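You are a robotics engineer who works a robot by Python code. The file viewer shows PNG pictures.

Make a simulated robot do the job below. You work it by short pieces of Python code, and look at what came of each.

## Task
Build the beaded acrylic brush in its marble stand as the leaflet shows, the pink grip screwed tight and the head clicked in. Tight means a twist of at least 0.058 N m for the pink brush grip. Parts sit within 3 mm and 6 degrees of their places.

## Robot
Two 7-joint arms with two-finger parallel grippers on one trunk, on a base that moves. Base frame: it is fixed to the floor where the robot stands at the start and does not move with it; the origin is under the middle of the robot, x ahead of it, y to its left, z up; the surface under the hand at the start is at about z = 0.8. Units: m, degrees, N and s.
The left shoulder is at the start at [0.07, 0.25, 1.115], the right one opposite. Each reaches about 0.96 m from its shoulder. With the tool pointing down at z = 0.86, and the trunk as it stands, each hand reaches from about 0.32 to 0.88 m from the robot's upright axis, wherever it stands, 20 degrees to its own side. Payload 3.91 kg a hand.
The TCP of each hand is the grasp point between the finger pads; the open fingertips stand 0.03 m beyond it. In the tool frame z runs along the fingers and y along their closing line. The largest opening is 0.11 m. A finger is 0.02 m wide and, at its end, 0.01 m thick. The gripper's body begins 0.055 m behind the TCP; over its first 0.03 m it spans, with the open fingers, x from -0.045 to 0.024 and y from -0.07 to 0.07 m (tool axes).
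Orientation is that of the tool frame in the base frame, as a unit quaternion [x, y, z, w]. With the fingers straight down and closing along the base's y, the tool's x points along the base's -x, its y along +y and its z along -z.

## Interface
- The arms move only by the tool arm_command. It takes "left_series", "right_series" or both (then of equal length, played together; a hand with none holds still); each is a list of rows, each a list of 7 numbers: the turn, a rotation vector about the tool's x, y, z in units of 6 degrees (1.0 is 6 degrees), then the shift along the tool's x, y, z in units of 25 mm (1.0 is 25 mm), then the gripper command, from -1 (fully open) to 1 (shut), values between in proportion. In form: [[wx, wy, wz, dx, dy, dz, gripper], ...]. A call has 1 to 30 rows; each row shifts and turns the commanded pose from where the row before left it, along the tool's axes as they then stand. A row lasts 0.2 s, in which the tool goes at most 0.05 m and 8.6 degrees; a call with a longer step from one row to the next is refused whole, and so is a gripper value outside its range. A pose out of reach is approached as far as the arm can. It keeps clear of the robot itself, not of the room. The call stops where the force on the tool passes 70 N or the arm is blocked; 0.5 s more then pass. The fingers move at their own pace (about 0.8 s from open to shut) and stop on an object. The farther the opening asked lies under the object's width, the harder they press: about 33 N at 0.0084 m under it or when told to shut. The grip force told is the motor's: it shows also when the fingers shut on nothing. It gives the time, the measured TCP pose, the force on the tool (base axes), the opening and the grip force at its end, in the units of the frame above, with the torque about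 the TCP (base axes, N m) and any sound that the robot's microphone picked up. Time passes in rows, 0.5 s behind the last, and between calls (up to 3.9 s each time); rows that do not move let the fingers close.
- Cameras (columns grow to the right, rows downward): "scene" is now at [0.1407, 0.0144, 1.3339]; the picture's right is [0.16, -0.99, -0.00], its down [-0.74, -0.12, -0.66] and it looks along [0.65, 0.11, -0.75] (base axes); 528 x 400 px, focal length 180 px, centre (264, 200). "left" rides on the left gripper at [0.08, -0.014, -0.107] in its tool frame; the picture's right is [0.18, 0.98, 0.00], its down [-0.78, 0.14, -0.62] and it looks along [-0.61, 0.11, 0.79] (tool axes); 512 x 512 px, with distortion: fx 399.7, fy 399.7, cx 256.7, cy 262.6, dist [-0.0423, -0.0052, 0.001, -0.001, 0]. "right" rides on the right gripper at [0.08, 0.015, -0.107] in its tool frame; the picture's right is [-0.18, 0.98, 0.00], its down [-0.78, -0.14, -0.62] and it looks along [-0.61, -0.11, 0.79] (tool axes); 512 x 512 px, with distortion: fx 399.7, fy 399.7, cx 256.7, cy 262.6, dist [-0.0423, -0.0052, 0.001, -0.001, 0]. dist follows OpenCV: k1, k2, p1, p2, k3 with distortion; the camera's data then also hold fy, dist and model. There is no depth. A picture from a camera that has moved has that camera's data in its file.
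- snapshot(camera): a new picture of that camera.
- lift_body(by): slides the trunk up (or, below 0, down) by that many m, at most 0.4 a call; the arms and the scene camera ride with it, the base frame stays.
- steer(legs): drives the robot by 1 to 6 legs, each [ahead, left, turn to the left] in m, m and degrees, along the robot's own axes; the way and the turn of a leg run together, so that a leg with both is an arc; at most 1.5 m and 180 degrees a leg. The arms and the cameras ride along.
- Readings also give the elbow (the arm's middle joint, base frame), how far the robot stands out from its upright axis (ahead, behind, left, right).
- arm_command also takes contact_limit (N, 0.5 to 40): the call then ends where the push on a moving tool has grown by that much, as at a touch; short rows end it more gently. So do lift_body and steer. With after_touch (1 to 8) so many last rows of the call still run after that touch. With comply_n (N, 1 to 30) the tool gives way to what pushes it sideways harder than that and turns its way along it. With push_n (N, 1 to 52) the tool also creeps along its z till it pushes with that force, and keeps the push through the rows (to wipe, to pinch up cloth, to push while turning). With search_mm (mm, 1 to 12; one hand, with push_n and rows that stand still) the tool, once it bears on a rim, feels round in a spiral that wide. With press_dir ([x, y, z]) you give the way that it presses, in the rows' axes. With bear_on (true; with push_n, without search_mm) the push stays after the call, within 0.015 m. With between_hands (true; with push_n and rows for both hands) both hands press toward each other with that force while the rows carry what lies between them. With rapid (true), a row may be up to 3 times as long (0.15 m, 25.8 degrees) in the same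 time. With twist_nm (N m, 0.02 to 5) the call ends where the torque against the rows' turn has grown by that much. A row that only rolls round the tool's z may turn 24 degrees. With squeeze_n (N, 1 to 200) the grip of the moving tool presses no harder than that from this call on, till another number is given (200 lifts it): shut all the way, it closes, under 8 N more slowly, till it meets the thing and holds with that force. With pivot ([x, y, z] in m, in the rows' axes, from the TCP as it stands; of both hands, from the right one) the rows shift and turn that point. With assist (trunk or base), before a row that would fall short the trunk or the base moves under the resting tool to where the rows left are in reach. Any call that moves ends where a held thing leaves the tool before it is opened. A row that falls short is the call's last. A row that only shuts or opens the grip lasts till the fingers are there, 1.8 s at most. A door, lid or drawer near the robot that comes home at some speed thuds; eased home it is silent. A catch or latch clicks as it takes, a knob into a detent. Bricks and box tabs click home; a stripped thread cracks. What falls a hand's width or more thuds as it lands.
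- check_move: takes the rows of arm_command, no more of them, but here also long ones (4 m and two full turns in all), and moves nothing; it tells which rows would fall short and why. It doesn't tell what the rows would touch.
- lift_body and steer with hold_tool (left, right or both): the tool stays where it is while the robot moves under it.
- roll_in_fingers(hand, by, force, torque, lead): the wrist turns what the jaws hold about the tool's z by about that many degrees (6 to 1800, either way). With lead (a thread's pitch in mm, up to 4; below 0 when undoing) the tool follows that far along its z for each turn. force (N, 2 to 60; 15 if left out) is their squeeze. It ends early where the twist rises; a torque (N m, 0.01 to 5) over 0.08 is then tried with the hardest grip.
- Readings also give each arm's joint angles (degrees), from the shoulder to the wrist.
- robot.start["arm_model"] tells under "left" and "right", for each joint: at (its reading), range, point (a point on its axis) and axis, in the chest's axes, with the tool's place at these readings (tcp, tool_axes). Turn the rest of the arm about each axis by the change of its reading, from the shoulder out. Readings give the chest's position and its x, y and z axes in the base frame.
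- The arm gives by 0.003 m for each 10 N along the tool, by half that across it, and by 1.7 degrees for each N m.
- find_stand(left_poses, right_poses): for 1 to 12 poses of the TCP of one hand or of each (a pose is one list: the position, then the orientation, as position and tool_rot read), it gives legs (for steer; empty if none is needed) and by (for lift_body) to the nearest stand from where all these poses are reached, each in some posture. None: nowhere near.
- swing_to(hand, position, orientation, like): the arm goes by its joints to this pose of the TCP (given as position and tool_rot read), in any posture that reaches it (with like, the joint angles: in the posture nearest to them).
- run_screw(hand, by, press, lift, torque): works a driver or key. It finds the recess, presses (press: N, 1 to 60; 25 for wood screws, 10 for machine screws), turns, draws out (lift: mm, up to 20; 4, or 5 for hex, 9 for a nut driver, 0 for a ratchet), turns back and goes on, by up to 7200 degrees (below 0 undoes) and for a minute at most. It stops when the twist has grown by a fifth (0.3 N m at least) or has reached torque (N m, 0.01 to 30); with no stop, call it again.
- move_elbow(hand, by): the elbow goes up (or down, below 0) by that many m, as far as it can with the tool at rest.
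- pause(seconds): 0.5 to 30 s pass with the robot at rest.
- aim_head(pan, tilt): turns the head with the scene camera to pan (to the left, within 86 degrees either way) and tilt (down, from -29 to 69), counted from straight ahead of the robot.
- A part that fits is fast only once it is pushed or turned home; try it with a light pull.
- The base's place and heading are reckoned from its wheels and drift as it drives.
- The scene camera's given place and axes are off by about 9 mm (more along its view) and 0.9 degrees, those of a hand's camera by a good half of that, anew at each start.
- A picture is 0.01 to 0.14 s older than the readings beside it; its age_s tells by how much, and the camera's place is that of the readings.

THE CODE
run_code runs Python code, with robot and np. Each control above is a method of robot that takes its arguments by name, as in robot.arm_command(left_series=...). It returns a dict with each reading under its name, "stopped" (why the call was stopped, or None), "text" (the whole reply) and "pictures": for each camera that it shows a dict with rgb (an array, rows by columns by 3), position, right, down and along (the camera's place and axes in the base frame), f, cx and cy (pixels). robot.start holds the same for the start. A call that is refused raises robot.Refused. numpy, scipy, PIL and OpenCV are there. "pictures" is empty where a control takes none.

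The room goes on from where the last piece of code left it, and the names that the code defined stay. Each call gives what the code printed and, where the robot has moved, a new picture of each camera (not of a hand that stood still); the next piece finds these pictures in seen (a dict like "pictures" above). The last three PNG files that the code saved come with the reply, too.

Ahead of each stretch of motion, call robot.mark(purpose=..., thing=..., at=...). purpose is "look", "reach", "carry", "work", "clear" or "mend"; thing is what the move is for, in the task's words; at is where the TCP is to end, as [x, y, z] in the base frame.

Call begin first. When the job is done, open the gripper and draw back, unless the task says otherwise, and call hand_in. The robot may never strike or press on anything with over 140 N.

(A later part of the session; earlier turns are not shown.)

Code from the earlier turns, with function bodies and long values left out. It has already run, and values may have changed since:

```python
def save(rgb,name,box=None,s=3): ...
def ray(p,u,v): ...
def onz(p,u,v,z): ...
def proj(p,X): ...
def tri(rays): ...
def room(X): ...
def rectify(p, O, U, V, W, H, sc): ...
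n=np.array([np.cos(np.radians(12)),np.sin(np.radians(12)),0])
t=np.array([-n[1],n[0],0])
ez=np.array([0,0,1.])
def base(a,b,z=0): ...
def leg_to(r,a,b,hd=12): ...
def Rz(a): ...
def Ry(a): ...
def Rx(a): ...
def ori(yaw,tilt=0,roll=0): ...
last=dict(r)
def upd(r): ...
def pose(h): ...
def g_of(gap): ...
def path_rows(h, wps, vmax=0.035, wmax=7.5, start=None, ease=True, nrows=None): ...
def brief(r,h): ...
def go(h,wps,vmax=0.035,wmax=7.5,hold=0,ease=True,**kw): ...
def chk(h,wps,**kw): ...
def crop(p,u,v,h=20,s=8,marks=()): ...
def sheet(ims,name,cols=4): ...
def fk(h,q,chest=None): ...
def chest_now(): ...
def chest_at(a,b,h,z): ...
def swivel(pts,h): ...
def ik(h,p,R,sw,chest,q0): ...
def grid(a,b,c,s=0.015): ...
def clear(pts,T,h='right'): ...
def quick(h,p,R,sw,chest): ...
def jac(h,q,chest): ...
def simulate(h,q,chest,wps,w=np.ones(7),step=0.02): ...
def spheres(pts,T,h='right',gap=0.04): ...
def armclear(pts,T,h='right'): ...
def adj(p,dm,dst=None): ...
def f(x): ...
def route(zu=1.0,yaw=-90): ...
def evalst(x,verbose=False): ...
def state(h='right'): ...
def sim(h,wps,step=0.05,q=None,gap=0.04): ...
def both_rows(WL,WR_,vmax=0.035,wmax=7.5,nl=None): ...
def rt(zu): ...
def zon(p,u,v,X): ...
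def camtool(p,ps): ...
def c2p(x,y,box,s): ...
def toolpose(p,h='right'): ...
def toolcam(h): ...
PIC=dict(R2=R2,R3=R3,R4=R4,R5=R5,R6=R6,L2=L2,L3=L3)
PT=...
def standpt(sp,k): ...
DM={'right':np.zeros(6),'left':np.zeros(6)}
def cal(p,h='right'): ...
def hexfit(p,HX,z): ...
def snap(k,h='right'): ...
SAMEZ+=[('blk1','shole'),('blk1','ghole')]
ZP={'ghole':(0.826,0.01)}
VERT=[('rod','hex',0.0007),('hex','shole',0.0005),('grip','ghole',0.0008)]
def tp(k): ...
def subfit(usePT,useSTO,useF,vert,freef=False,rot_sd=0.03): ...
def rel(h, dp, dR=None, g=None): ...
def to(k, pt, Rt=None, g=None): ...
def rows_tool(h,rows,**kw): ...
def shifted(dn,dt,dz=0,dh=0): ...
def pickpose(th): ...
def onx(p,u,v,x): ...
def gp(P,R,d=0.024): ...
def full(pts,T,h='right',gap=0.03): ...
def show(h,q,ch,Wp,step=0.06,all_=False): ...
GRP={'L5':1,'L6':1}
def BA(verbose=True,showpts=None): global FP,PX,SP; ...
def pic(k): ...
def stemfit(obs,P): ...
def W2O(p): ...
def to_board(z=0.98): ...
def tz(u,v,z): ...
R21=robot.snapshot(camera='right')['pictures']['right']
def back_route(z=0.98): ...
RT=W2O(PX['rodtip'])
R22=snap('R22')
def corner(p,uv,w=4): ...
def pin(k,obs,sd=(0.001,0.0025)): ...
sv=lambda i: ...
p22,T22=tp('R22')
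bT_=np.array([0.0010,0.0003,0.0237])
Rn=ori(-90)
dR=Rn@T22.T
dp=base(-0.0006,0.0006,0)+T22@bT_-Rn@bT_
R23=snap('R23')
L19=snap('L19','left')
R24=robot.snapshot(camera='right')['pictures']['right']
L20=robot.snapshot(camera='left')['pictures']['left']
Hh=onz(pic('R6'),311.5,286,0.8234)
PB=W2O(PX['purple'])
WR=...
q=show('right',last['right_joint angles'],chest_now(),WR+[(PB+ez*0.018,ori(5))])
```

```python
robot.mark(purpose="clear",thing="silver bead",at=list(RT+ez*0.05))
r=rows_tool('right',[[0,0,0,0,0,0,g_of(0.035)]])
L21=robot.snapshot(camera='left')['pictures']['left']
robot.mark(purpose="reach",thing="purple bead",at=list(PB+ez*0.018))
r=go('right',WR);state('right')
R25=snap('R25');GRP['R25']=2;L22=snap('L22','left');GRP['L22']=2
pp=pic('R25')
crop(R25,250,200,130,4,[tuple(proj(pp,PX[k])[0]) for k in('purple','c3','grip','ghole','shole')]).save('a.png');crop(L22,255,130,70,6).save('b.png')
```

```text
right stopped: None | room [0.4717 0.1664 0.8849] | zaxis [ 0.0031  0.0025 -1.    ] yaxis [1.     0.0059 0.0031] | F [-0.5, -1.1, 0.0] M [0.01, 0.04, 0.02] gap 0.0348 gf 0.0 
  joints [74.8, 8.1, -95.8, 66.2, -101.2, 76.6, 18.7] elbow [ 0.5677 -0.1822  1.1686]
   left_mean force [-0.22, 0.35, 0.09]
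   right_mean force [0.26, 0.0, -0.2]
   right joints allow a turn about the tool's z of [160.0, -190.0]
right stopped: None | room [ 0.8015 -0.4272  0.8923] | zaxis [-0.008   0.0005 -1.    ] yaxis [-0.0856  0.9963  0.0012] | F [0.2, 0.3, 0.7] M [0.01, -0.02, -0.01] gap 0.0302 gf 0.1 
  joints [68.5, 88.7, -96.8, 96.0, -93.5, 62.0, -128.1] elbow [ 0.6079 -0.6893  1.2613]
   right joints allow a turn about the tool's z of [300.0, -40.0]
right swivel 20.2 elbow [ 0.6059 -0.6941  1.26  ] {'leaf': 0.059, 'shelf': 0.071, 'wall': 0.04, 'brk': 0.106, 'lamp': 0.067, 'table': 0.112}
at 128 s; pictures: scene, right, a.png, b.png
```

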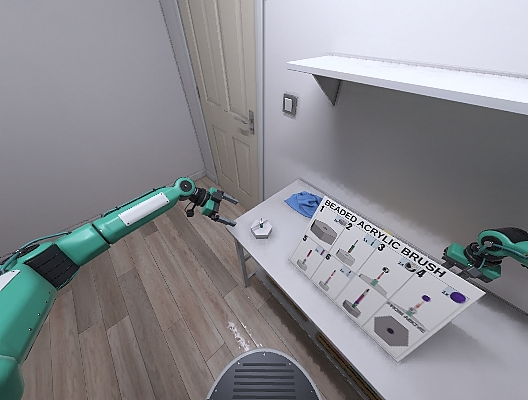

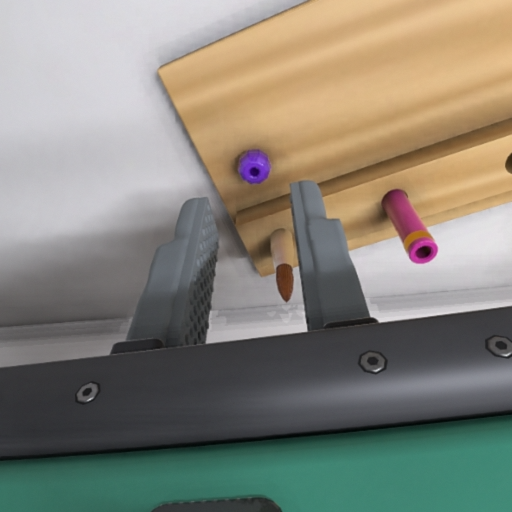

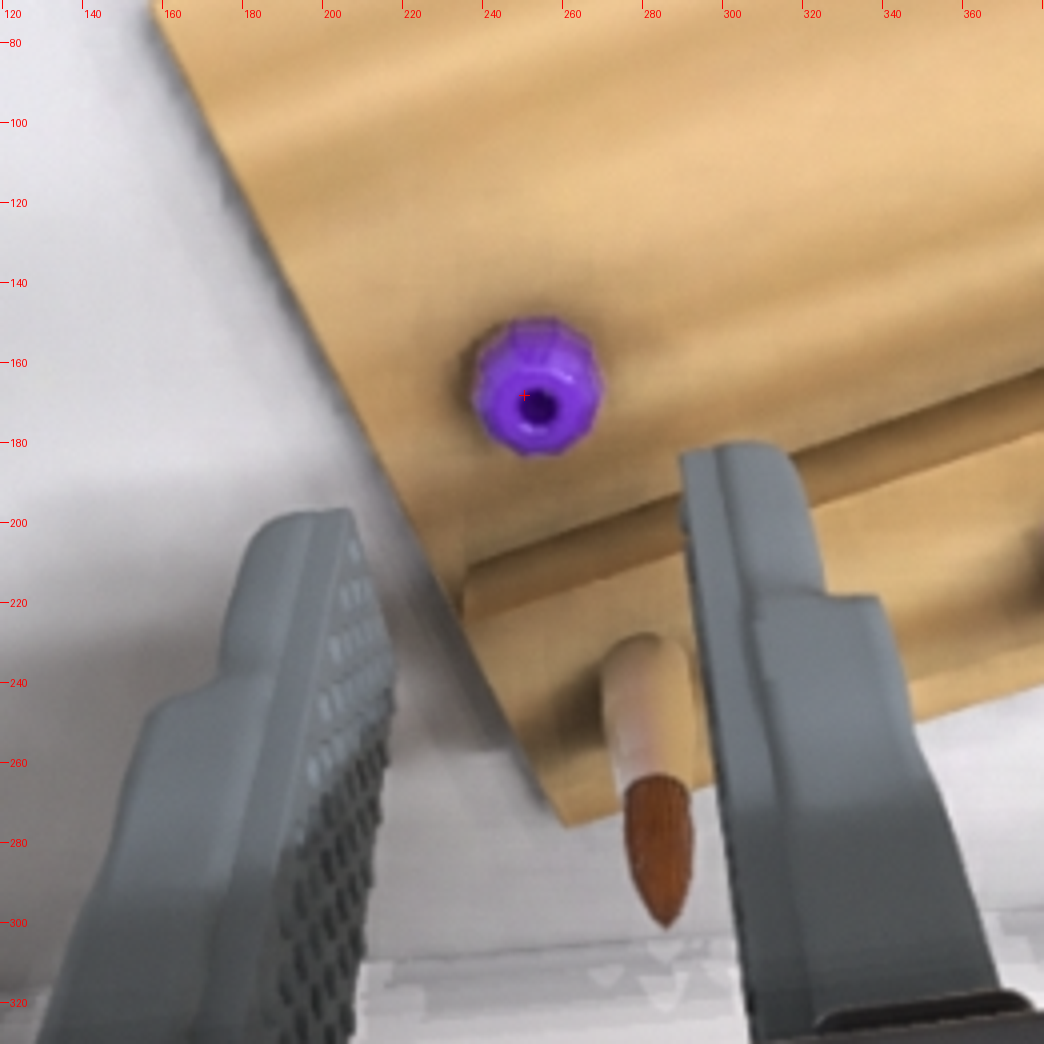

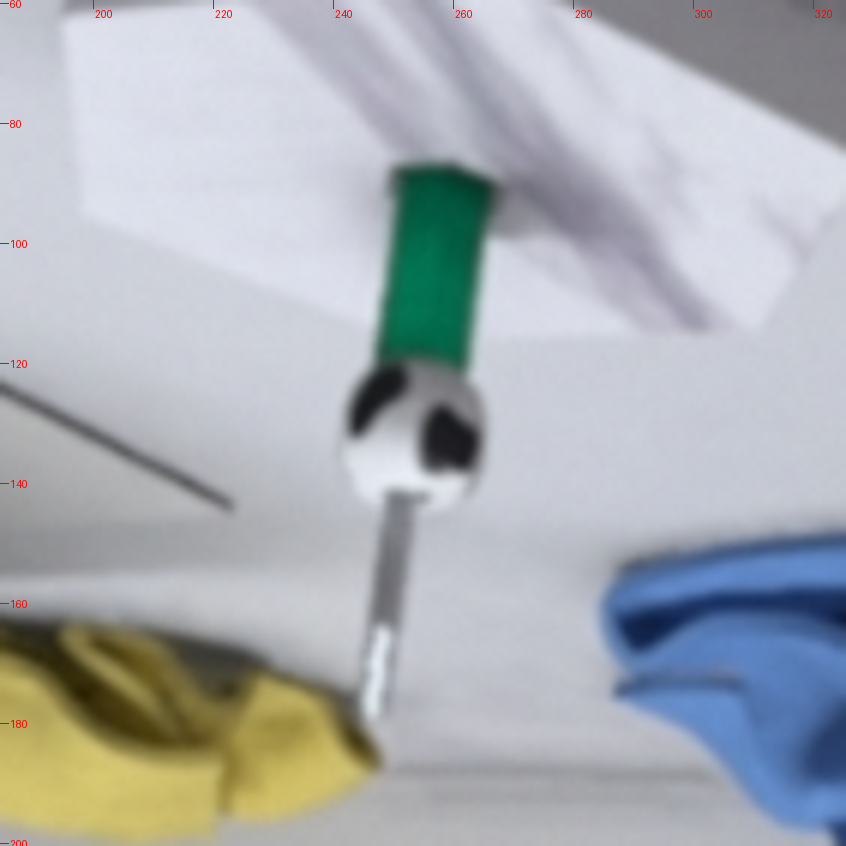

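```python
PT['purple'].update(R25=(254,171),R21=(371.3,300.3));PT['c3']['R25']=(158,69);PT['grip'].update(R25=(423,251),R21=(440.8,254.3));PT['ghole'].update(R25=(394.5,201.5),R21=(412,204.5))
PT['blk1']['R21']=(331.6,68.9);PT['blk2']['R21']=(401,35.9);PT['c1']['R21']=(174.5,127.2);PT['shole']['R21']=(379.8,97)
PT['htip']=dict(R25=(285.9,301.3),R6=(318,330.5));PT['hhole']=dict(R25=(281,238),R6=(311.5,286));PT['blk3']=dict(R25=(260.7,276.5),R6=(299.5,305.2))
SAMEZ+=[('blk1','hhole'),('blk1','blk3')];VERT+=[('htip','hhole',0.001)];ZP['c1']=(0.8068,0.001)
sheet([crop(R25,254,166,22,12,[PT['purple']['R25']]),crop(R25,158,69,10,12,[PT['c3']['R25']]),crop(R25,423,251,22,10,[PT['grip']['R25']]),crop(R25,395,203,22,10,[PT['ghole']['R25']]),crop(R25,283,265,42,6,[PT['htip']['R25'],PT['hhole']['R25']])],'a.png',3)
for k in('R19','R22','R23','L18','L19','L22','R13','L12','L8'): 
    if k in PIC: globals()['old_'+k]=PIC.pop(k)
BA(showpts=['silver','purple','grip','ghole','c1','blk1','rodtip','gtop','htip','hhole'])
p25,T25=tp('R25');print(room(p25),T25.T@(PX['purple']-p25)*1000)
```

```text
cost 3081 dof 275 offsets {0: array([0., 0., 0.]), 1: array([ 0.0025, -0.0011,  0.0056]), 2: array([ 0.0043, -0.0021, -0.0072])}
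right [1.2 1.  3.6] [0.63 0.23 0.08] sd [0.3 0.4 0.5] [0.11 0.1  0.08]
left [  2.4  -2.2 -12.2] [-0.15 -0.23  0.36] sd [0.3 0.4 0.5] [0.1  0.1  0.07]
stand [0.4759 0.1594 0.8305] [ 0.0495 21.2347  0.0316] sd [0.4104 0.3511 0.3934] finger [0.0007 0.0096 0.0302]
rms 1.3772540660693198 [(('L2', 4), array([-0.6,  1.1])), (('L2', 5), array([ 0.3, -0.9])), (('L2', 0), array([ 0.2, -0.9])), (('L3', 'h'), array([-0.2,  1.1])), (('L11', 'h'), array([1.9, 0.1])), (('F', 0.1099, 1, 1), array([ 0.2, -0.9])), (('purple', 'R6'), array([-2.4, -0.4])), (('purple', 'R25'), array([-0.5,  1.9])), (('purple', 'R21'), array([-1. , -0.5])), (('c1', 'R21'), array([0.1, 1.1])), (('c2', 'R6'), array([0.6, 1.6])), (('c2', 'R18'), array([-1.1, -0.8])), (('c3', 'R6'), array([-3.4, -1.1])), (('c3', 'R25'), array([-0.4,  1.7])), (('blk1', 'R6'), array([-0.9,  0.7])), (('blk1', 'R18'), array([ 1.2, -0.1])), (('blk2', 'R6'), array([-1.1,  0.6])), (('blk2', 'R21'), array([ 0.6, -0.9])), (('grip', 'R18'), array([-1. , -0.3])), (('grip', 'R25'), array([0.1, 1.4])), (('shole', 'R5'), array([-0.4, -1.1])), (('ghole', 'R7'), array([-0.7,  1.9])), (('ghole', 'R25'), array([2.7, 2.1])), (('ghole', 'R21'), array([-0.8,  1.7])), (('htip', 'R25'), array([-0.4,  1.4])), (('htip', 'R6'), array([-2.1, -1.8])), (('hhole', 'R25'), array([0.8, 3.4])), (('hhole', 'R6'), array([-4.1,  1.1])), (('blk3', 'R25'), array([ -2.3, -13.4])), (('blk3', 'R6'), array([17.3, -1. ]))]
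silver [ 0.7493 -0.3292  0.8244] [0.4 0.8 1.4]
purple [ 0.8027 -0.4348  0.8206] [0.5 0.8 0.8]
c1 [ 0.711  -0.3124  0.8079] [0.5 0.5 0.7]
blk1 [ 0.7876 -0.2941  0.8286] [0.4 0.5 0.7]
grip [ 0.8237 -0.3685  0.8661] [0.4 0.6 0.7]
ghole [ 0.8231 -0.3673  0.8262] [0.5 0.6 0.8]
rodtip [0.4754 0.1599 0.8934] [0.5 0.4 0.5]
gtop [0.4758 0.1598 0.8526] [0.5 0.5 0.5]
htip [ 0.8399 -0.4255  0.8712] [0.6 0.7 0.7]
hhole [ 0.8383 -0.4243  0.8271] [0.6 0.8 0.8]
[ 0.8018 -0.4354  0.8895] [-1.7354  0.0024 68.8773]
at 128 s; pictures: a.png
```

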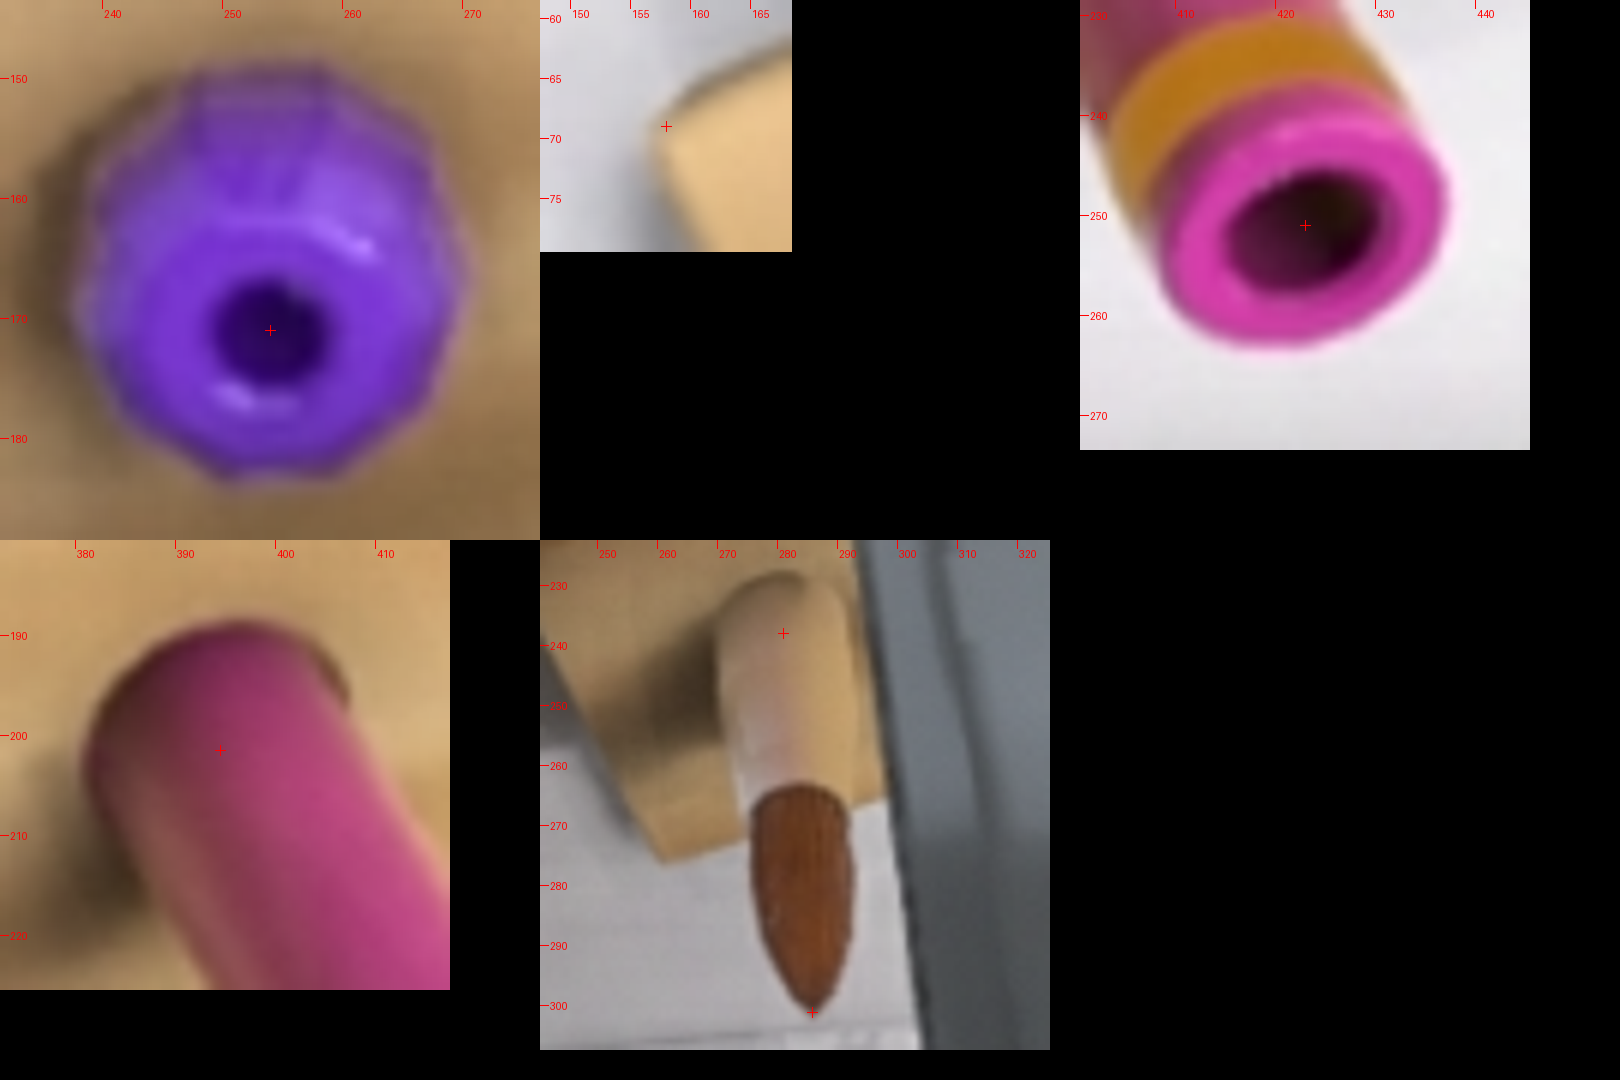

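```python
PT['blk3']=dict(R25=(260.7,276.5),R6=(333.5,297.5));PX.pop('blk3');PT['c3']['R25']=(156.8,69)
BA(showpts=['silver','purple','grip','ghole','c1','blk1','rodtip','gtop','htip','hhole'])
p25,T25=tp('R25');print(room(p25),T25.T@(PX['purple']-p25)*1000)
V=np.array([room(onz(pic('R25'),u,v,PX['purple'][2]-0.004)) for u,v in[(247.5,148.7),(258.5,148.7),(270.7,166.5),(267.5,177.3),(259.7,183.3),(249.7,184),(237.3,169.5)]]);c_=room(PX['purple']);print(np.degrees(np.arctan2(V[:,1]-c_[1],V[:,0]-c_[0]))%36)
```

```text
cost 317 dof 275 offsets {0: array([0., 0., 0.]), 1: array([ 0.0017, -0.0008,  0.0045]), 2: array([ 0.0039, -0.0029, -0.0067])}
right [2.  0.2 3. ] [ 0.31 -0.03 -0.09] sd [0.3 0.4 0.5] [0.11 0.1  0.08]
left [  2.4  -2.1 -12.5] [-0.14 -0.24  0.34] sd [0.3 0.4 0.5] [0.1  0.1  0.07]
stand [0.4752 0.1592 0.8306] [ 0.0496 21.2582  0.0316] sd [0.4105 0.3513 0.3933] finger [0.0008 0.0097 0.0301]
rms 0.4268283608421816 [(('L2', 4), array([-0.7,  1.1])), (('L2', 0), array([ 0.2, -0.9])), (('L3', 'h'), array([-0.2,  1.1])), (('L11', 'h'), array([1.9, 0.1])), (('c2', 'R18'), array([-0.5, -1. ])), (('shole', 'R5'), array([-0.3, -1.4])), (('blk3', 'R25'), array([-0.5, -2.6])), (('blk3', 'R6'), array([ 3. , -0.2]))]
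silver [ 0.7485 -0.3304  0.8227] [0.4 0.9 1.4]
purple [ 0.8027 -0.4359  0.8208] [0.5 0.8 0.8]
c1 [ 0.71   -0.3133  0.8068] [0.5 0.5 0.7]
blk1 [ 0.7874 -0.2955  0.8248] [0.4 0.5 0.8]
grip [ 0.8235 -0.3685  0.8665] [0.4 0.6 0.7]
ghole [ 0.8236 -0.3682  0.8242] [0.5 0.6 0.8]
rodtip [0.475  0.1594 0.8935] [0.5 0.4 0.5]
gtop [0.4752 0.1595 0.8527] [0.5 0.5 0.5]
htip [ 0.8397 -0.4258  0.8728] [0.6 0.7 0.7]
hhole [ 0.8398 -0.4257  0.8247] [0.6 0.8 0.8]
[ 0.8013 -0.4361  0.8917] [-1.9725  0.0274 70.8869]
[11.7429 17.6923 17.262  11.4218 13.1419 16.1426 18.5012]
at 128 s; pictures: none, as the robot has not moved
```

```python
PT.pop('blk3');SAMEZ.remove(('blk1','blk3'))
BA(showpts=['purple','grip','ghole','blk1','htip','hhole'])
tgt=np.r_[PX['purple'][:2],0.8387]
w=to('R25',tgt,ori(15))
r=go('right',[(w[0]+ez*0.025,w[1],g_of(0.026)),(w[0],w[1])],vmax=0.012,contact_limit=4,hold=2)
R26=robot.snapshot(camera='right')['pictures']['right'];tc=adj(toolcam('right'),DM['right'])
print(room(toolpose(R26)[0]))
crop(R26,250,210,60,8,[(*proj(tc,np.array([0,0,z]))[0],(0,0,255)) for z in(0.0175,0.031)]).save('a.png')
```

```text
cost 222 dof 273 offsets {0: array([0., 0., 0.]), 1: array([ 0.0014, -0.0008,  0.0044]), 2: array([ 0.0037, -0.003 , -0.0067])}
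right [ 2.2 -0.2  2.9] [ 0.17 -0.1  -0.14] sd [0.3 0.4 0.5] [0.11 0.1  0.08]
left [  2.4  -2.1 -12.6] [-0.14 -0.25  0.34] sd [0.3 0.4 0.5] [0.1  0.1  0.07]
stand [0.475  0.1591 0.8307] [ 0.0496 21.2608  0.0316] sd [0.4111 0.3516 0.3933] finger [0.0008 0.0097 0.0302]
rms 0.3531310286721095 [(('L2', 4), array([-0.7,  1.1])), (('L3', 'h'), array([-0.2,  1.1])), (('R12', 5), array([0.6, 0.9])), (('L11', 'h'), array([1.9, 0.1])), (('c2', 'R18'), array([-0.3, -1. ])), (('shole', 'R5'), array([-0.3, -1.4]))]
purple [ 0.8027 -0.4361  0.821 ] [0.5 0.8 0.8]
blk1 [ 0.7873 -0.2957  0.824 ] [0.4 0.5 0.8]
grip [ 0.8234 -0.3683  0.8667] [0.4 0.6 0.7]
ghole [ 0.8237 -0.3683  0.8239] [0.5 0.6 0.8]
htip [ 0.8397 -0.4258  0.8732] [0.6 0.7 0.7]
hhole [ 0.8401 -0.4259  0.8243] [0.6 0.8 0.8]
right stopped: None | room [ 0.8027 -0.4259  0.8401] | zaxis [ 0.0041 -0.0019 -1.    ] yaxis [-0.2638  0.9646 -0.0029] | F [0.5, -0.4, -0.3] M [0.03, 0.01, 0.03] gap 0.0259 gf 0.0 
  joints [63.8, 84.5, -99.0, 91.4, -94.3, 54.8, -137.9] elbow [ 0.617  -0.6736  1.2448]
   left_mean force [-0.21, -0.37, 0.27]
   right_mean force [-0.17, 0.21, -0.4]
   right joints allow a turn about the tool's z of [310.0, -30.0]
[ 0.8034 -0.4269  0.8403]
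at 131 s; pictures: scene, right, a.png
```

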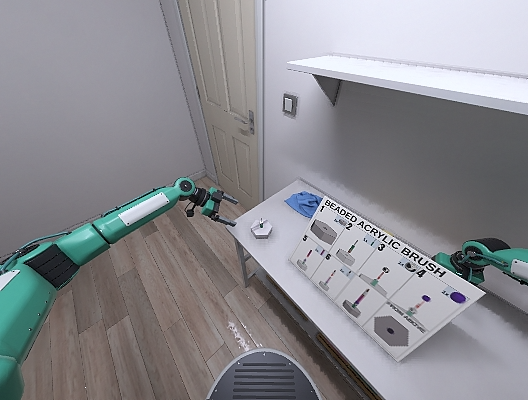

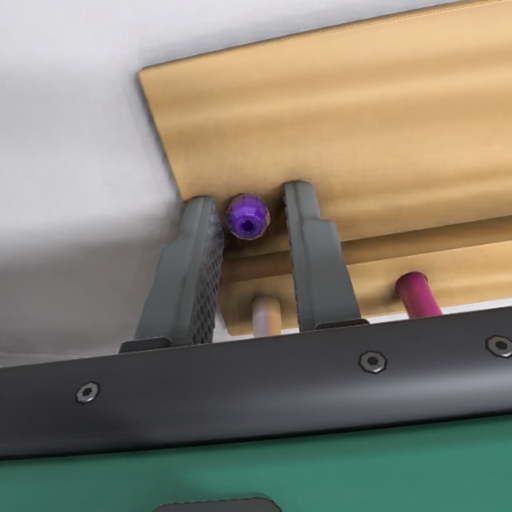

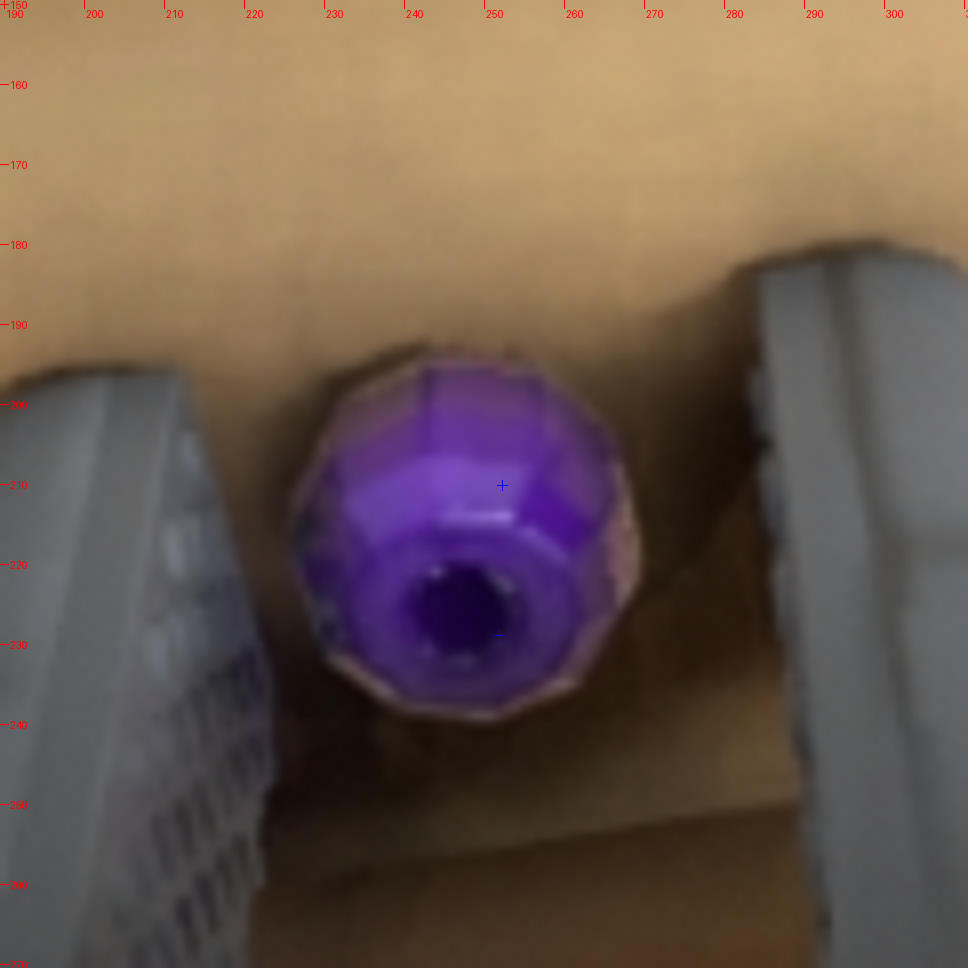

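```python
e=tz(247,226,0.0186);print(e)
r=rows_tool('right',[[0,0,0,(e[0]-0.5)/25,(e[1]-0.2)/25,0.8/25,g_of(0.023)],[0,0,0,0,0,0,1]],squeeze_n=20)
R27=robot.snapshot(camera='right')['pictures']['right']
if 0.013<last['right_finger_gap']<0.019:
    robot.mark(purpose="carry",thing="purple bead",at=list(W2O(PX['gtop'])+ez*0.045))
    r=go('right',[rel('right',ez*0.075)],vmax=0.02)
R28=robot.snapshot(camera='right')['pictures']['right']
sheet([crop(R27,250,210,45,7),crop(R28,250,210,45,7)],'a.png')
```

```text
[ 0.8647 -1.6735 18.6   ]
right stopped: None | room [ 0.803  -0.4285  0.8385] | zaxis [-0.002  -0.0001 -1.    ] yaxis [-0.2638  0.9646  0.0005] | F [0.3, 0.4, -0.2] M [0.0, 0.05, 0.0] gap 0.0145 gf 18.8 
  joints [63.6, 84.6, -99.0, 91.2, -94.0, 54.6, -138.3] elbow [ 0.617  -0.6736  1.2448]
   right joints allow a turn about the tool's z of [310.0, -30.0]
right stopped: None | room [ 0.8038 -0.429   0.9149] | zaxis [-0.002  -0.0001 -1.    ] yaxis [-0.2638  0.9646  0.0005] | F [0.1, -0.2, -0.1] M [-0.01, 0.0, 0.0] gap 0.0145 gf 18.5 
  joints [67.7, 90.0, -93.1, 97.1, -93.5, 64.7, -138.6] elbow [ 0.6022 -0.6983  1.2657]
   right joints allow a turn about the tool's z of [310.0, -30.0]
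at 133 s; pictures: scene, right, a.png
```

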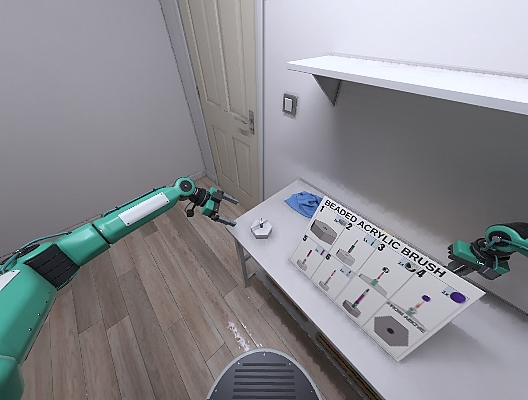

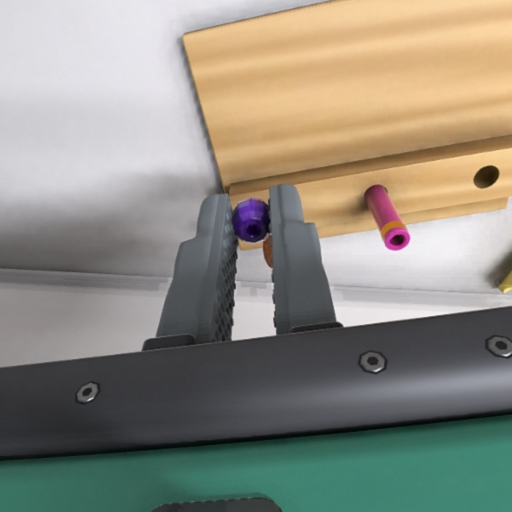

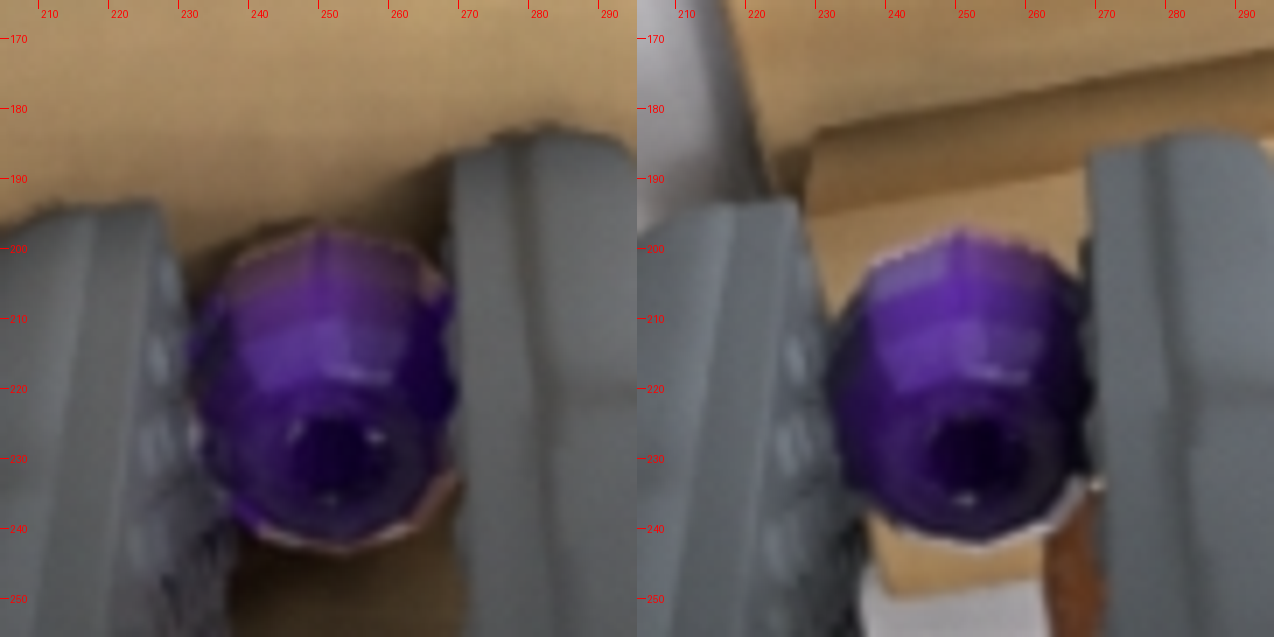

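```python
RT=W2O(PX['rodtip'])
WR=[(W2O(base(0.79,-0.39,0.955)),ori(0)),(W2O(base(0.775,-0.25,0.975)),ori(-40)),(W2O(base(0.757,-0.03,0.98)),ori(-82))]+back_route()[2:]+[(RT+0.035*n+ez*0.075,ori(-90)),(RT+0.003*n+ez*0.06,ori(-90)),(RT+ez*0.039,ori(-90))]
q=show('right',last['right_joint angles'],chest_now(),WR);chk('right',WR)
r=go('right',WR,vmax=0.033);state('right')
R29=snap('R29');L23=snap('L23','left');GRP['R29']=2;GRP['L23']=2
def standcrops(ks,name):
    ims=[]
    for k in ks:
        pp=pic(k)
        for i in range(6):
            uv=proj(pp,sv(i))[0];ims.append(crop(PIC[k],*uv,9,12,[tuple(uv)]))
    sheet(ims,name,6)
standcrops(['R29','L23'],'b.png')
sheet([crop(R29,250,200,45,8),crop(L23,245,190,30,12)],'a.png')
```

```text
[ 0.79 -0.38  0.96] [  70.   87.  -89.  101.  -95.   72. -117.] 12 [ 0.61 -0.69  1.26] {'leaf': 63, 'shelf': 68, 'wall': 40, 'brk': 103, 'table': 192}
   [ 0.77 -0.24  0.98] [ 73.  71. -84.  97. -97.  80. -65.] 3 [ 0.66 -0.59  1.23] {'leaf': 65, 'shelf': 70, 'wall': 51, 'brk': 111, 'table': 218}
   [ 0.75 -0.02  0.98] [  76.   41.  -82.   73. -100.   86.  -17.] -5 [ 0.68 -0.38  1.2 ] {'leaf': 67, 'shelf': 91, 'wall': 56, 'brk': 185, 'table': 222}
   [0.73 0.08 0.98] [  78.   26.  -82.   57. -100.   86.  -10.] -7 [ 0.64 -0.28  1.2 ] {'leaf': 57, 'shelf': 116, 'wall': 82, 'brk': 126, 'table': 222}
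   [0.66 0.13 0.99] [  78.   18.  -83.   57. -101.   87.   -3.] -8 [ 0.62 -0.23  1.2 ] {'leaf': 68, 'shelf': 124, 'wall': 131, 'brk': 127, 'table': 224}
   [0.51 0.17 0.97] [  77.   11.  -85.   67. -103.   87.   15.] -9 [ 0.58 -0.2   1.18] {'leaf': 59, 'shelf': 133, 'wall': 217, 'brk': 163, 'table': 210}
   [0.47 0.17 0.95] [  75.    9.  -87.   69. -104.   86.   19.] -9 [ 0.57 -0.19  1.17] {'leaf': 53, 'shelf': 162, 'wall': 269, 'brk': 259, 'table': 195}
   [0.47 0.17 0.93] [  74.    9.  -88.   68. -104.   84.   19.] -8 [ 0.57 -0.19  1.17] {'leaf': 47, 'shelf': 171, 'wall': 273, 'brk': 276, 'table': 174}
every row is in reach
right stopped: None | room [0.4699 0.1677 0.9322] | zaxis [ 0.0078  0.0063 -0.9999] yaxis [1.     0.0031 0.0078] | F [0.0, -0.3, -0.1] M [0.01, 0.0, -0.01] gap 0.0145 gf 18.6 
  joints [77.7, 9.4, -93.4, 70.1, -100.4, 80.6, 20.6] elbow [ 0.5777 -0.1841  1.1859]
   right joints allow a turn about the tool's z of [150.0, -190.0]
right swivel -2.3 elbow [ 0.5764 -0.1847  1.1862] {'leaf': 0.064, 'shelf': 0.151, 'wall': 0.268, 'brk': 0.279, 'lamp': 0.454, 'table': 0.101}
at 140 s; pictures: scene, right, b.png, a.png
```

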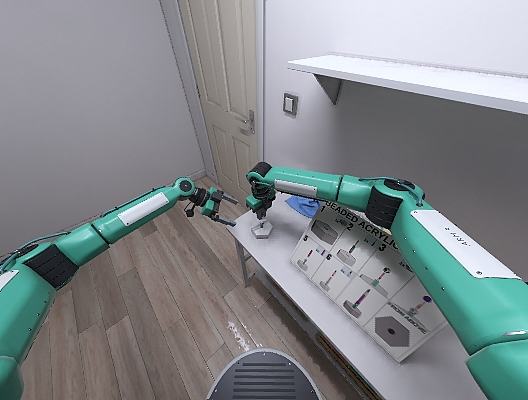

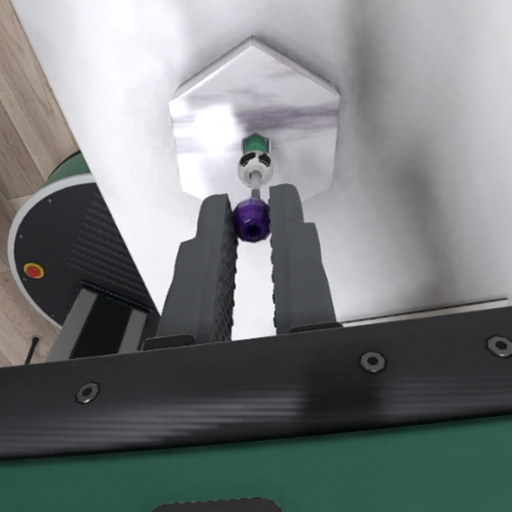

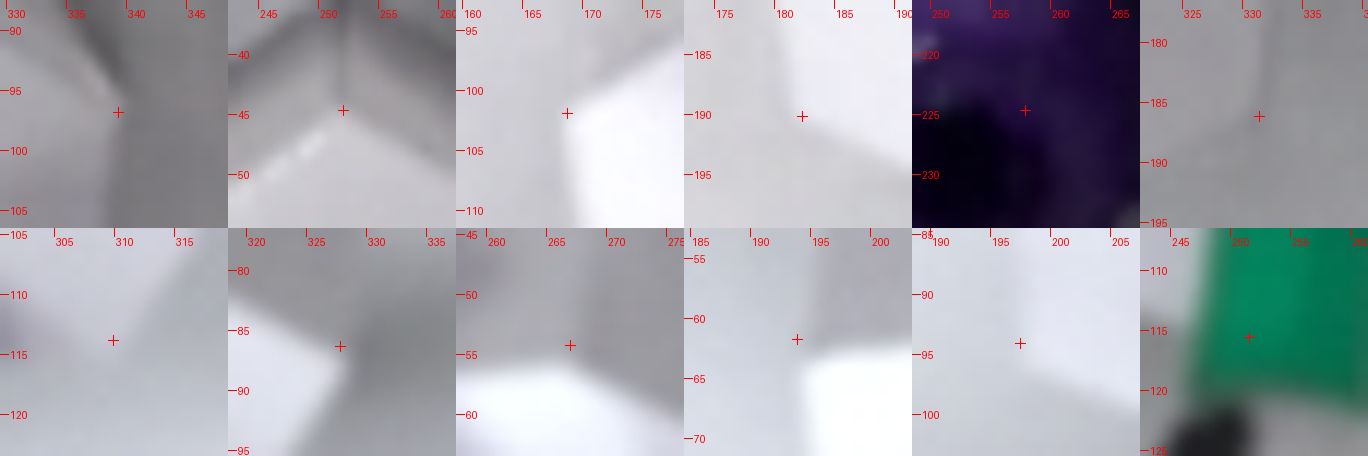

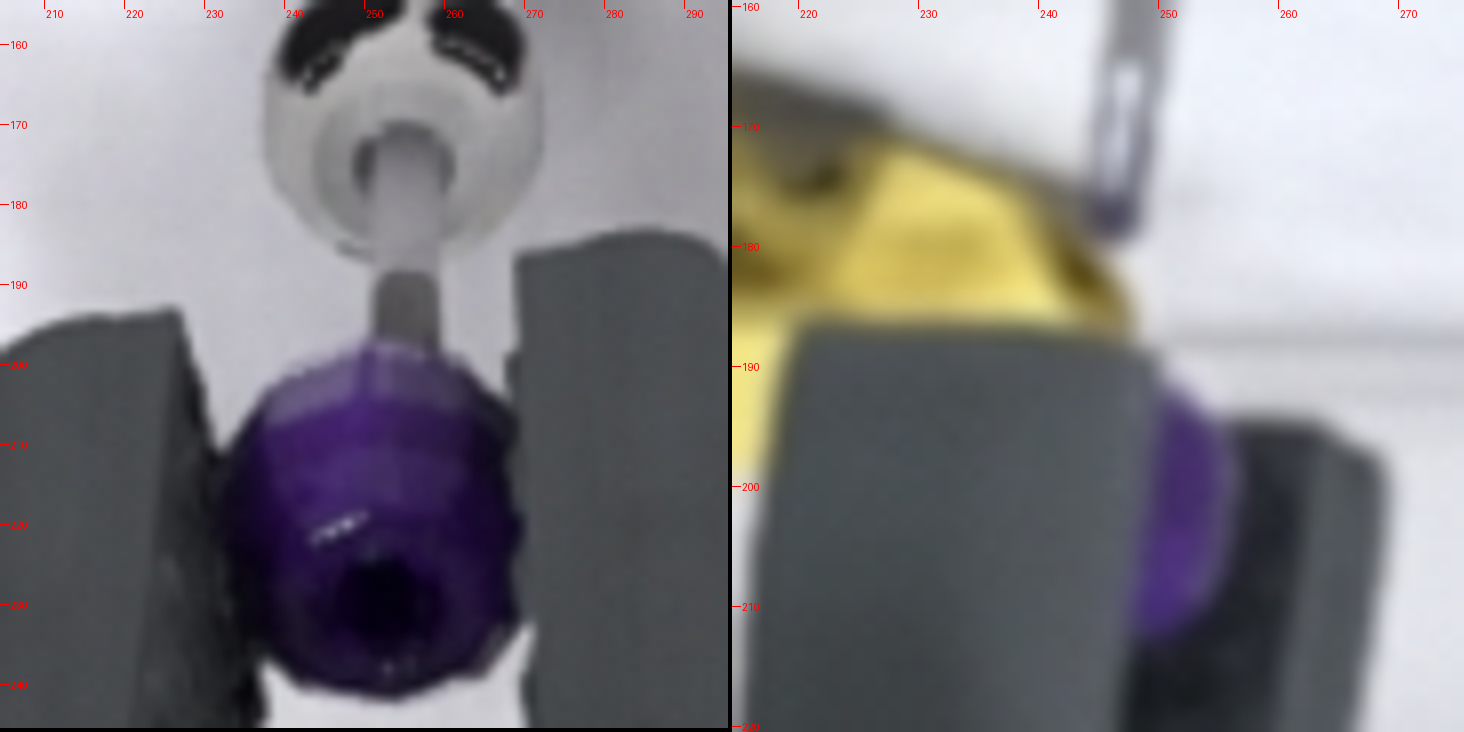

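```python
pR=pin('R29',[(sv(0),(339.6,96.3)),(sv(1),(251.8,44.4)),(sv(2),(168.4,101.7)),(sv(3),(181.7,190.3)),(sv(5),(331.2,186.4)),(PX['gtop']+ez*0.0135,(255.1,175))])
pLc=pin('L23',[(sv(0),(309.8,115.6)),(sv(1),(328.5,87.6)),(sv(2),(266.7,55.8)),(sv(3),(194.2,63.4)),(sv(4),(197.8,96.2)),(PX['rodtip'],(246.3,179.5))])
p29,T29=tp('R29')
print('rod px',proj(pR,PX['rodtip']),proj(pR,PX['rodtip']-0.009*ez),'tool z',room(T29[:,2]))
bT_=tz(252,219.8,0.0243)/1000;print(bT_)
bc=p29+T29@bT_;dep=(bc-pLc['position'])@pLc['along'];print('mono',room(bc-PX['rodtip'])*1000,proj(pLc,bc),0.0081/dep*399.7)
X,e=tri([ray(pR,252,219.8),ray(pLc,256.7-0.0081/dep*399.7,201)]);print('tri',room(X-PX['rodtip'])*1000,e)
for sx,sy in((1,1),(1,-1)): print(proj(pLc,p29+T29@np.array([sx*FP[1],sy*(0.0145/2+FP[0]),FP[2]])),'seen',(263,194.5) if sy>0 else (250.7,189.5))
```

```text
R29 pin [ 0.1 -0.3  0.7] [-0.03  0.02 -0.  ] res [-0.2  0.4  0.  -0.  -0.1  0.1  0.2  0.   0.3 -0.1 -0.  -0.5]
L23 pin [-0.  -0.  -0.6] [ 0.12 -0.04  0.06] res [ 0.2 -0.5 -0.6  0.1  0.4  0.   0.1 -0.1  0.1 -0.7 -0.3  1.1]
rod px [[254.7607 203.582 ]] [[254.774  193.2773]] tool z [ 0.0063  0.0034 -1.    ]
[-0.0003 -0.0001  0.0243]
mono [-0.8478  1.1329 14.2932] [[243.8627 200.9103]] 11.86536764255352
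tri [-0.6853  1.5099 14.3965] [np.float64(0.0003027968127854746), np.float64(0.0003027968127854497)]
[[263.5849 195.4444]] seen (263, 194.5)
[[250.7065 189.8867]] seen (250.7, 189.5)
at 140 s; pictures: none, as the robot has not moved
```

```python
Rn=ori(-90);dR=Rn@T29.T
dp=base(0.00095,-0.0011,0)+T29@bT_-Rn@bT_
r=go('right',[rel('right',dp-ez*0.004,dR),rel('right',dp-ez*0.037,dR)],vmax=0.0035,contact_limit=3.5,ease=False,hold=2)
R30=robot.snapshot(camera='right')['pictures']['right'];L24=robot.snapshot(camera='left')['pictures']['left']
print(room(toolpose(R30)[0]-toolpose(R29)[0])*1000)
sheet([crop(R30,250,220,60,6),crop(L24,250,155,40,9)],'a.png')
```

```text
right stopped: stopped in row 12 (right hand): the force on the tool changed by as much as was asked; the commanded pose now lies on the row's line, as far along as the tool got | room [0.471  0.1651 0.8988] | zaxis [ 0.0038 -0.0047 -1.    ] yaxis [1.     0.0016 0.0038] | F [0.9, -0.2, 1.3] M [0.0, 0.03, 0.0] gap 0.0145 gf 18.8 
  joints [75.2, 8.6, -94.5, 67.6, -101.4, 78.5, 19.4] elbow [ 0.5686 -0.1869  1.1699]
   right joints allow a turn about the tool's z of [180.0, -190.0]
   stopped in row 12 (right hand) the force on the tool changed by as much as was asked; the commanded pose now lies on the row's line, as far along as the tool got
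[  0.6585  -2.7639 -33.7859]
at 143 s; pictures: scene, right, a.png
```

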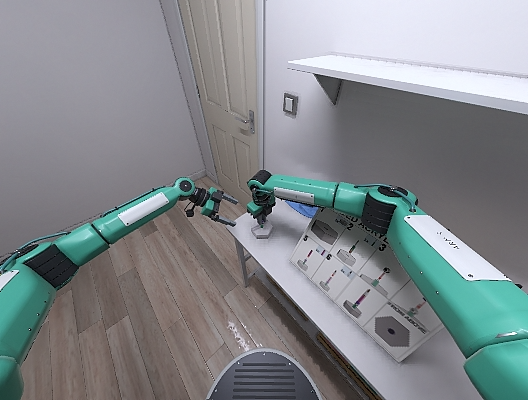

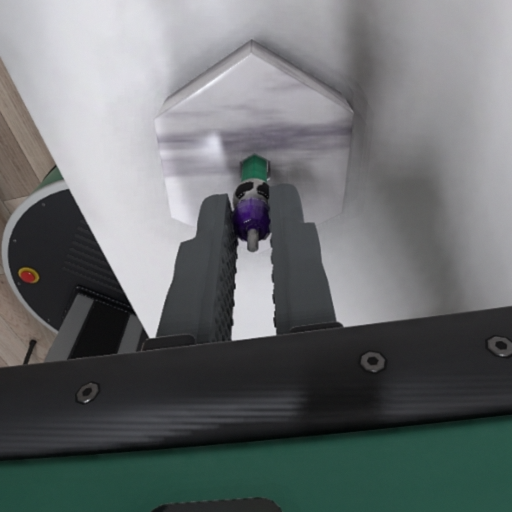

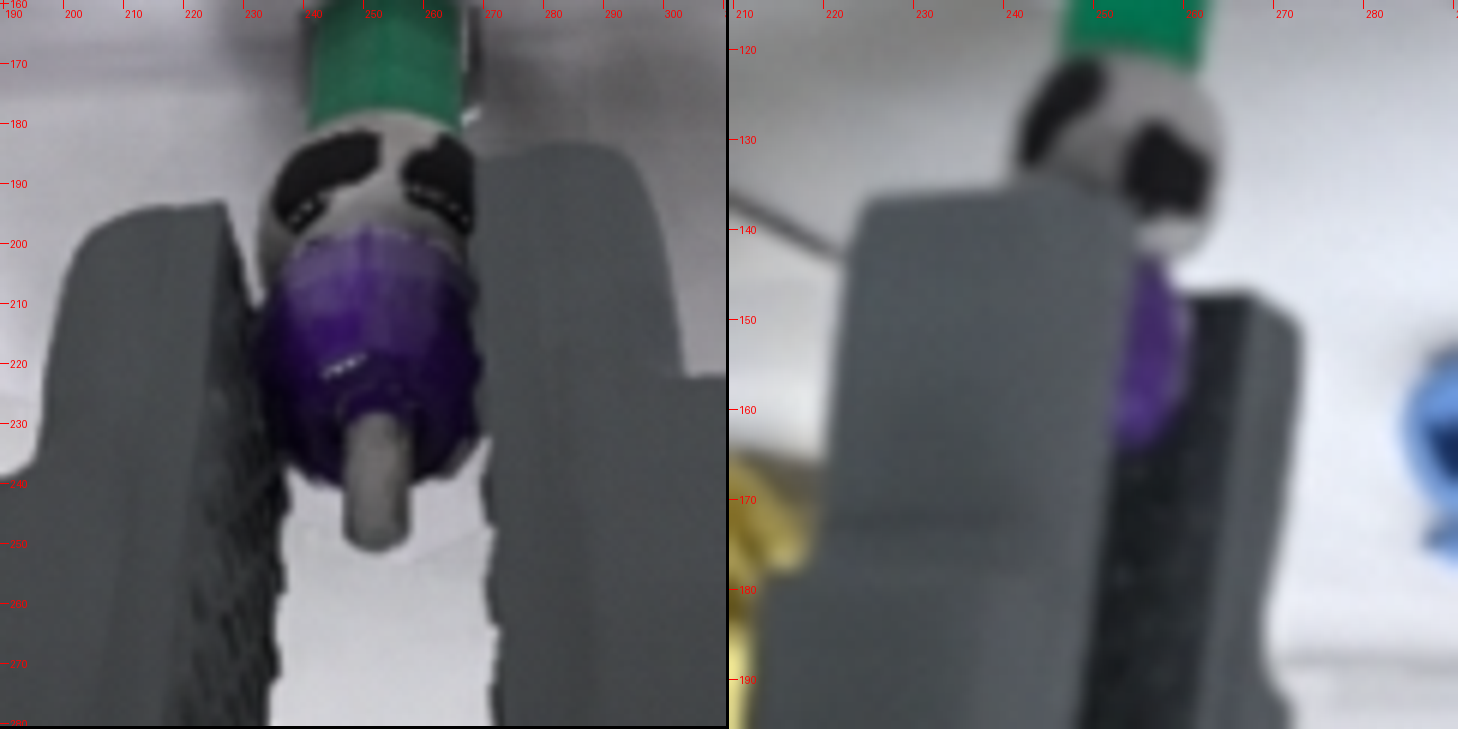

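```python
robot.mark(purpose="clear",thing="purple bead",at=list(RT+ez*0.05))
r=rows_tool('right',[[0,0,0,0,0,0,g_of(0.035)]])
PG=W2O(PX['grip'])
WR=[(RT+ez*0.05,ori(-90)),(RT+0.04*n+ez*0.08,ori(-90))]+[(W2O(base(0.66,0.125,0.985)),ori(-90)),(W2O(base(0.732,0.07,0.98)),ori(-88)),(W2O(base(0.76,-0.03,0.98)),ori(-80)),(W2O(base(0.78,-0.22,0.975)),ori(-35)),(PG+ez*0.085+0.03*t-0.008*n,ori(5)),(PG+ez*0.045,ori(10),g_of(0.03))]
q=show('right',last['right_joint angles'],chest_now(),WR+[(PG+ez*0.01,ori(10))]);chk('right',WR)
robot.mark(purpose="reach",thing="pink grip",at=list(PG+ez*0.01))
r=go('right',WR);state('right')
R31=snap('R31');GRP['R31']=2;L25=robot.snapshot(camera='left')['pictures']['left']
pp=pic('R31')
crop(R31,250,185,60,8,[tuple(proj(pp,PX[k])[0]) for k in('grip','ghole')]).save('a.png');crop(L25,252,135,60,7).save('b.png')
print([(k,proj(pp,PX[k])[0]) for k in('grip','ghole','shole','hhole','htip','blk1','c3','c1')])
```

```text
right stopped: None | room [0.4712 0.1648 0.8986] | zaxis [ 0.0022 -0.0059 -1.    ] yaxis [1.     0.0016 0.0022] | F [0.2, 0.6, 0.8] M [0.01, 0.01, -0.03] gap 0.0353 gf 0.1 
  joints [75.2, 8.6, -94.5, 67.6, -101.4, 78.5, 19.4] elbow [ 0.5686 -0.1869  1.1699]
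   left_mean force [0.08, -0.06, 0.01]
   right_mean force [0.52, -0.01, 0.43]
   right joints allow a turn about the tool's z of [180.0, -190.0]
   [0.47 0.17 0.94] [  78.   10.  -92.   70. -100.   82.   20.] -3 [ 0.58 -0.18  1.19] {'leaf': 65, 'shelf': 149, 'wall': 267, 'brk': 268, 'table': 185}
   [0.51 0.17 0.97] [ 80.  12. -90.  68. -98.  84.  15.] -4 [ 0.59 -0.19  1.2 ] {'leaf': 77, 'shelf': 130, 'wall': 255, 'brk': 219, 'table': 215}
   [0.66 0.13 0.99] [ 81.  19. -88.  57. -96.  84.  -3.] -3 [ 0.62 -0.23  1.21] {'leaf': 68, 'shelf': 111, 'wall': 166, 'brk': 134, 'table': 219}
   [0.73 0.08 0.98] [ 81.  27. -88.  58. -96.  83. -12.] -2 [ 0.65 -0.28  1.21] {'leaf': 73, 'shelf': 106, 'wall': 94, 'brk': 125, 'table': 222}
   [ 0.76 -0.02  0.98] [ 80.  42. -89.  73. -96.  83. -19.] 0 [ 0.68 -0.38  1.22] {'leaf': 59, 'shelf': 97, 'wall': 65, 'brk': 152, 'table': 222}
   [ 0.78 -0.21  0.98] [ 78.  67. -91.  94. -95.  79. -69.] 5 [ 0.67 -0.56  1.24] {'leaf': 71, 'shelf': 80, 'wall': 53, 'brk': 189, 'table': 222}
   [ 0.81 -0.33  0.95] [  76.   80.  -94.   94.  -94.   73. -122.] 11 [ 0.64 -0.64  1.25] {'leaf': 78, 'shelf': 72, 'wall': 24, 'brk': 131, 'table': 224}
   [ 0.82 -0.36  0.91] [  74.   81.  -97.   91.  -93.   67. -130.] 15 [ 0.63 -0.64  1.25] {'leaf': 80, 'shelf': 74, 'wall': 16, 'brk': 130, 'table': 193}
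   [ 0.82 -0.36  0.88] [  72.   78. -100.   88.  -93.   62. -130.] 19 [ 0.64 -0.63  1.24] {'leaf': 77, 'shelf': 83, 'wall': 16, 'brk': 141, 'table': 165}
every row is in reach
right stopped: None | room [ 0.8233 -0.357   0.9078] | zaxis [-0.004   0.0021 -1.    ] yaxis [-0.1762  0.9844  0.0027] | F [0.1, -0.3, -0.2] M [0.05, -0.05, 0.01] gap 0.0305 gf 0.0 
  joints [72.0, 80.8, -94.7, 91.5, -93.5, 67.4, -129.7] elbow [ 0.6322 -0.6477  1.2453]
   right joints allow a turn about the tool's z of [300.0, -40.0]
right swivel 14.7 elbow [ 0.6361 -0.6484  1.2417] {'leaf': 0.079, 'shelf': 0.081, 'wall': 0.018, 'brk': 0.13, 'lamp': 0.1, 'table': 0.138}
[('grip', array([248.1882, 195.9981])), ('ghole', array([249.86  , 155.5275])), ('shole', array([370.3022, 121.8094])), ('hhole', array([140.5627, 186.8956])), ('htip', array([114.1135, 239.0536])), ('blk1', array([410.2065,  78.0068])), ('c3', array([8.3641, 2.3315])), ('c1', array([ 388.2235, -142.4531]))]
at 150 s; pictures: scene, right, a.png, b.png
```

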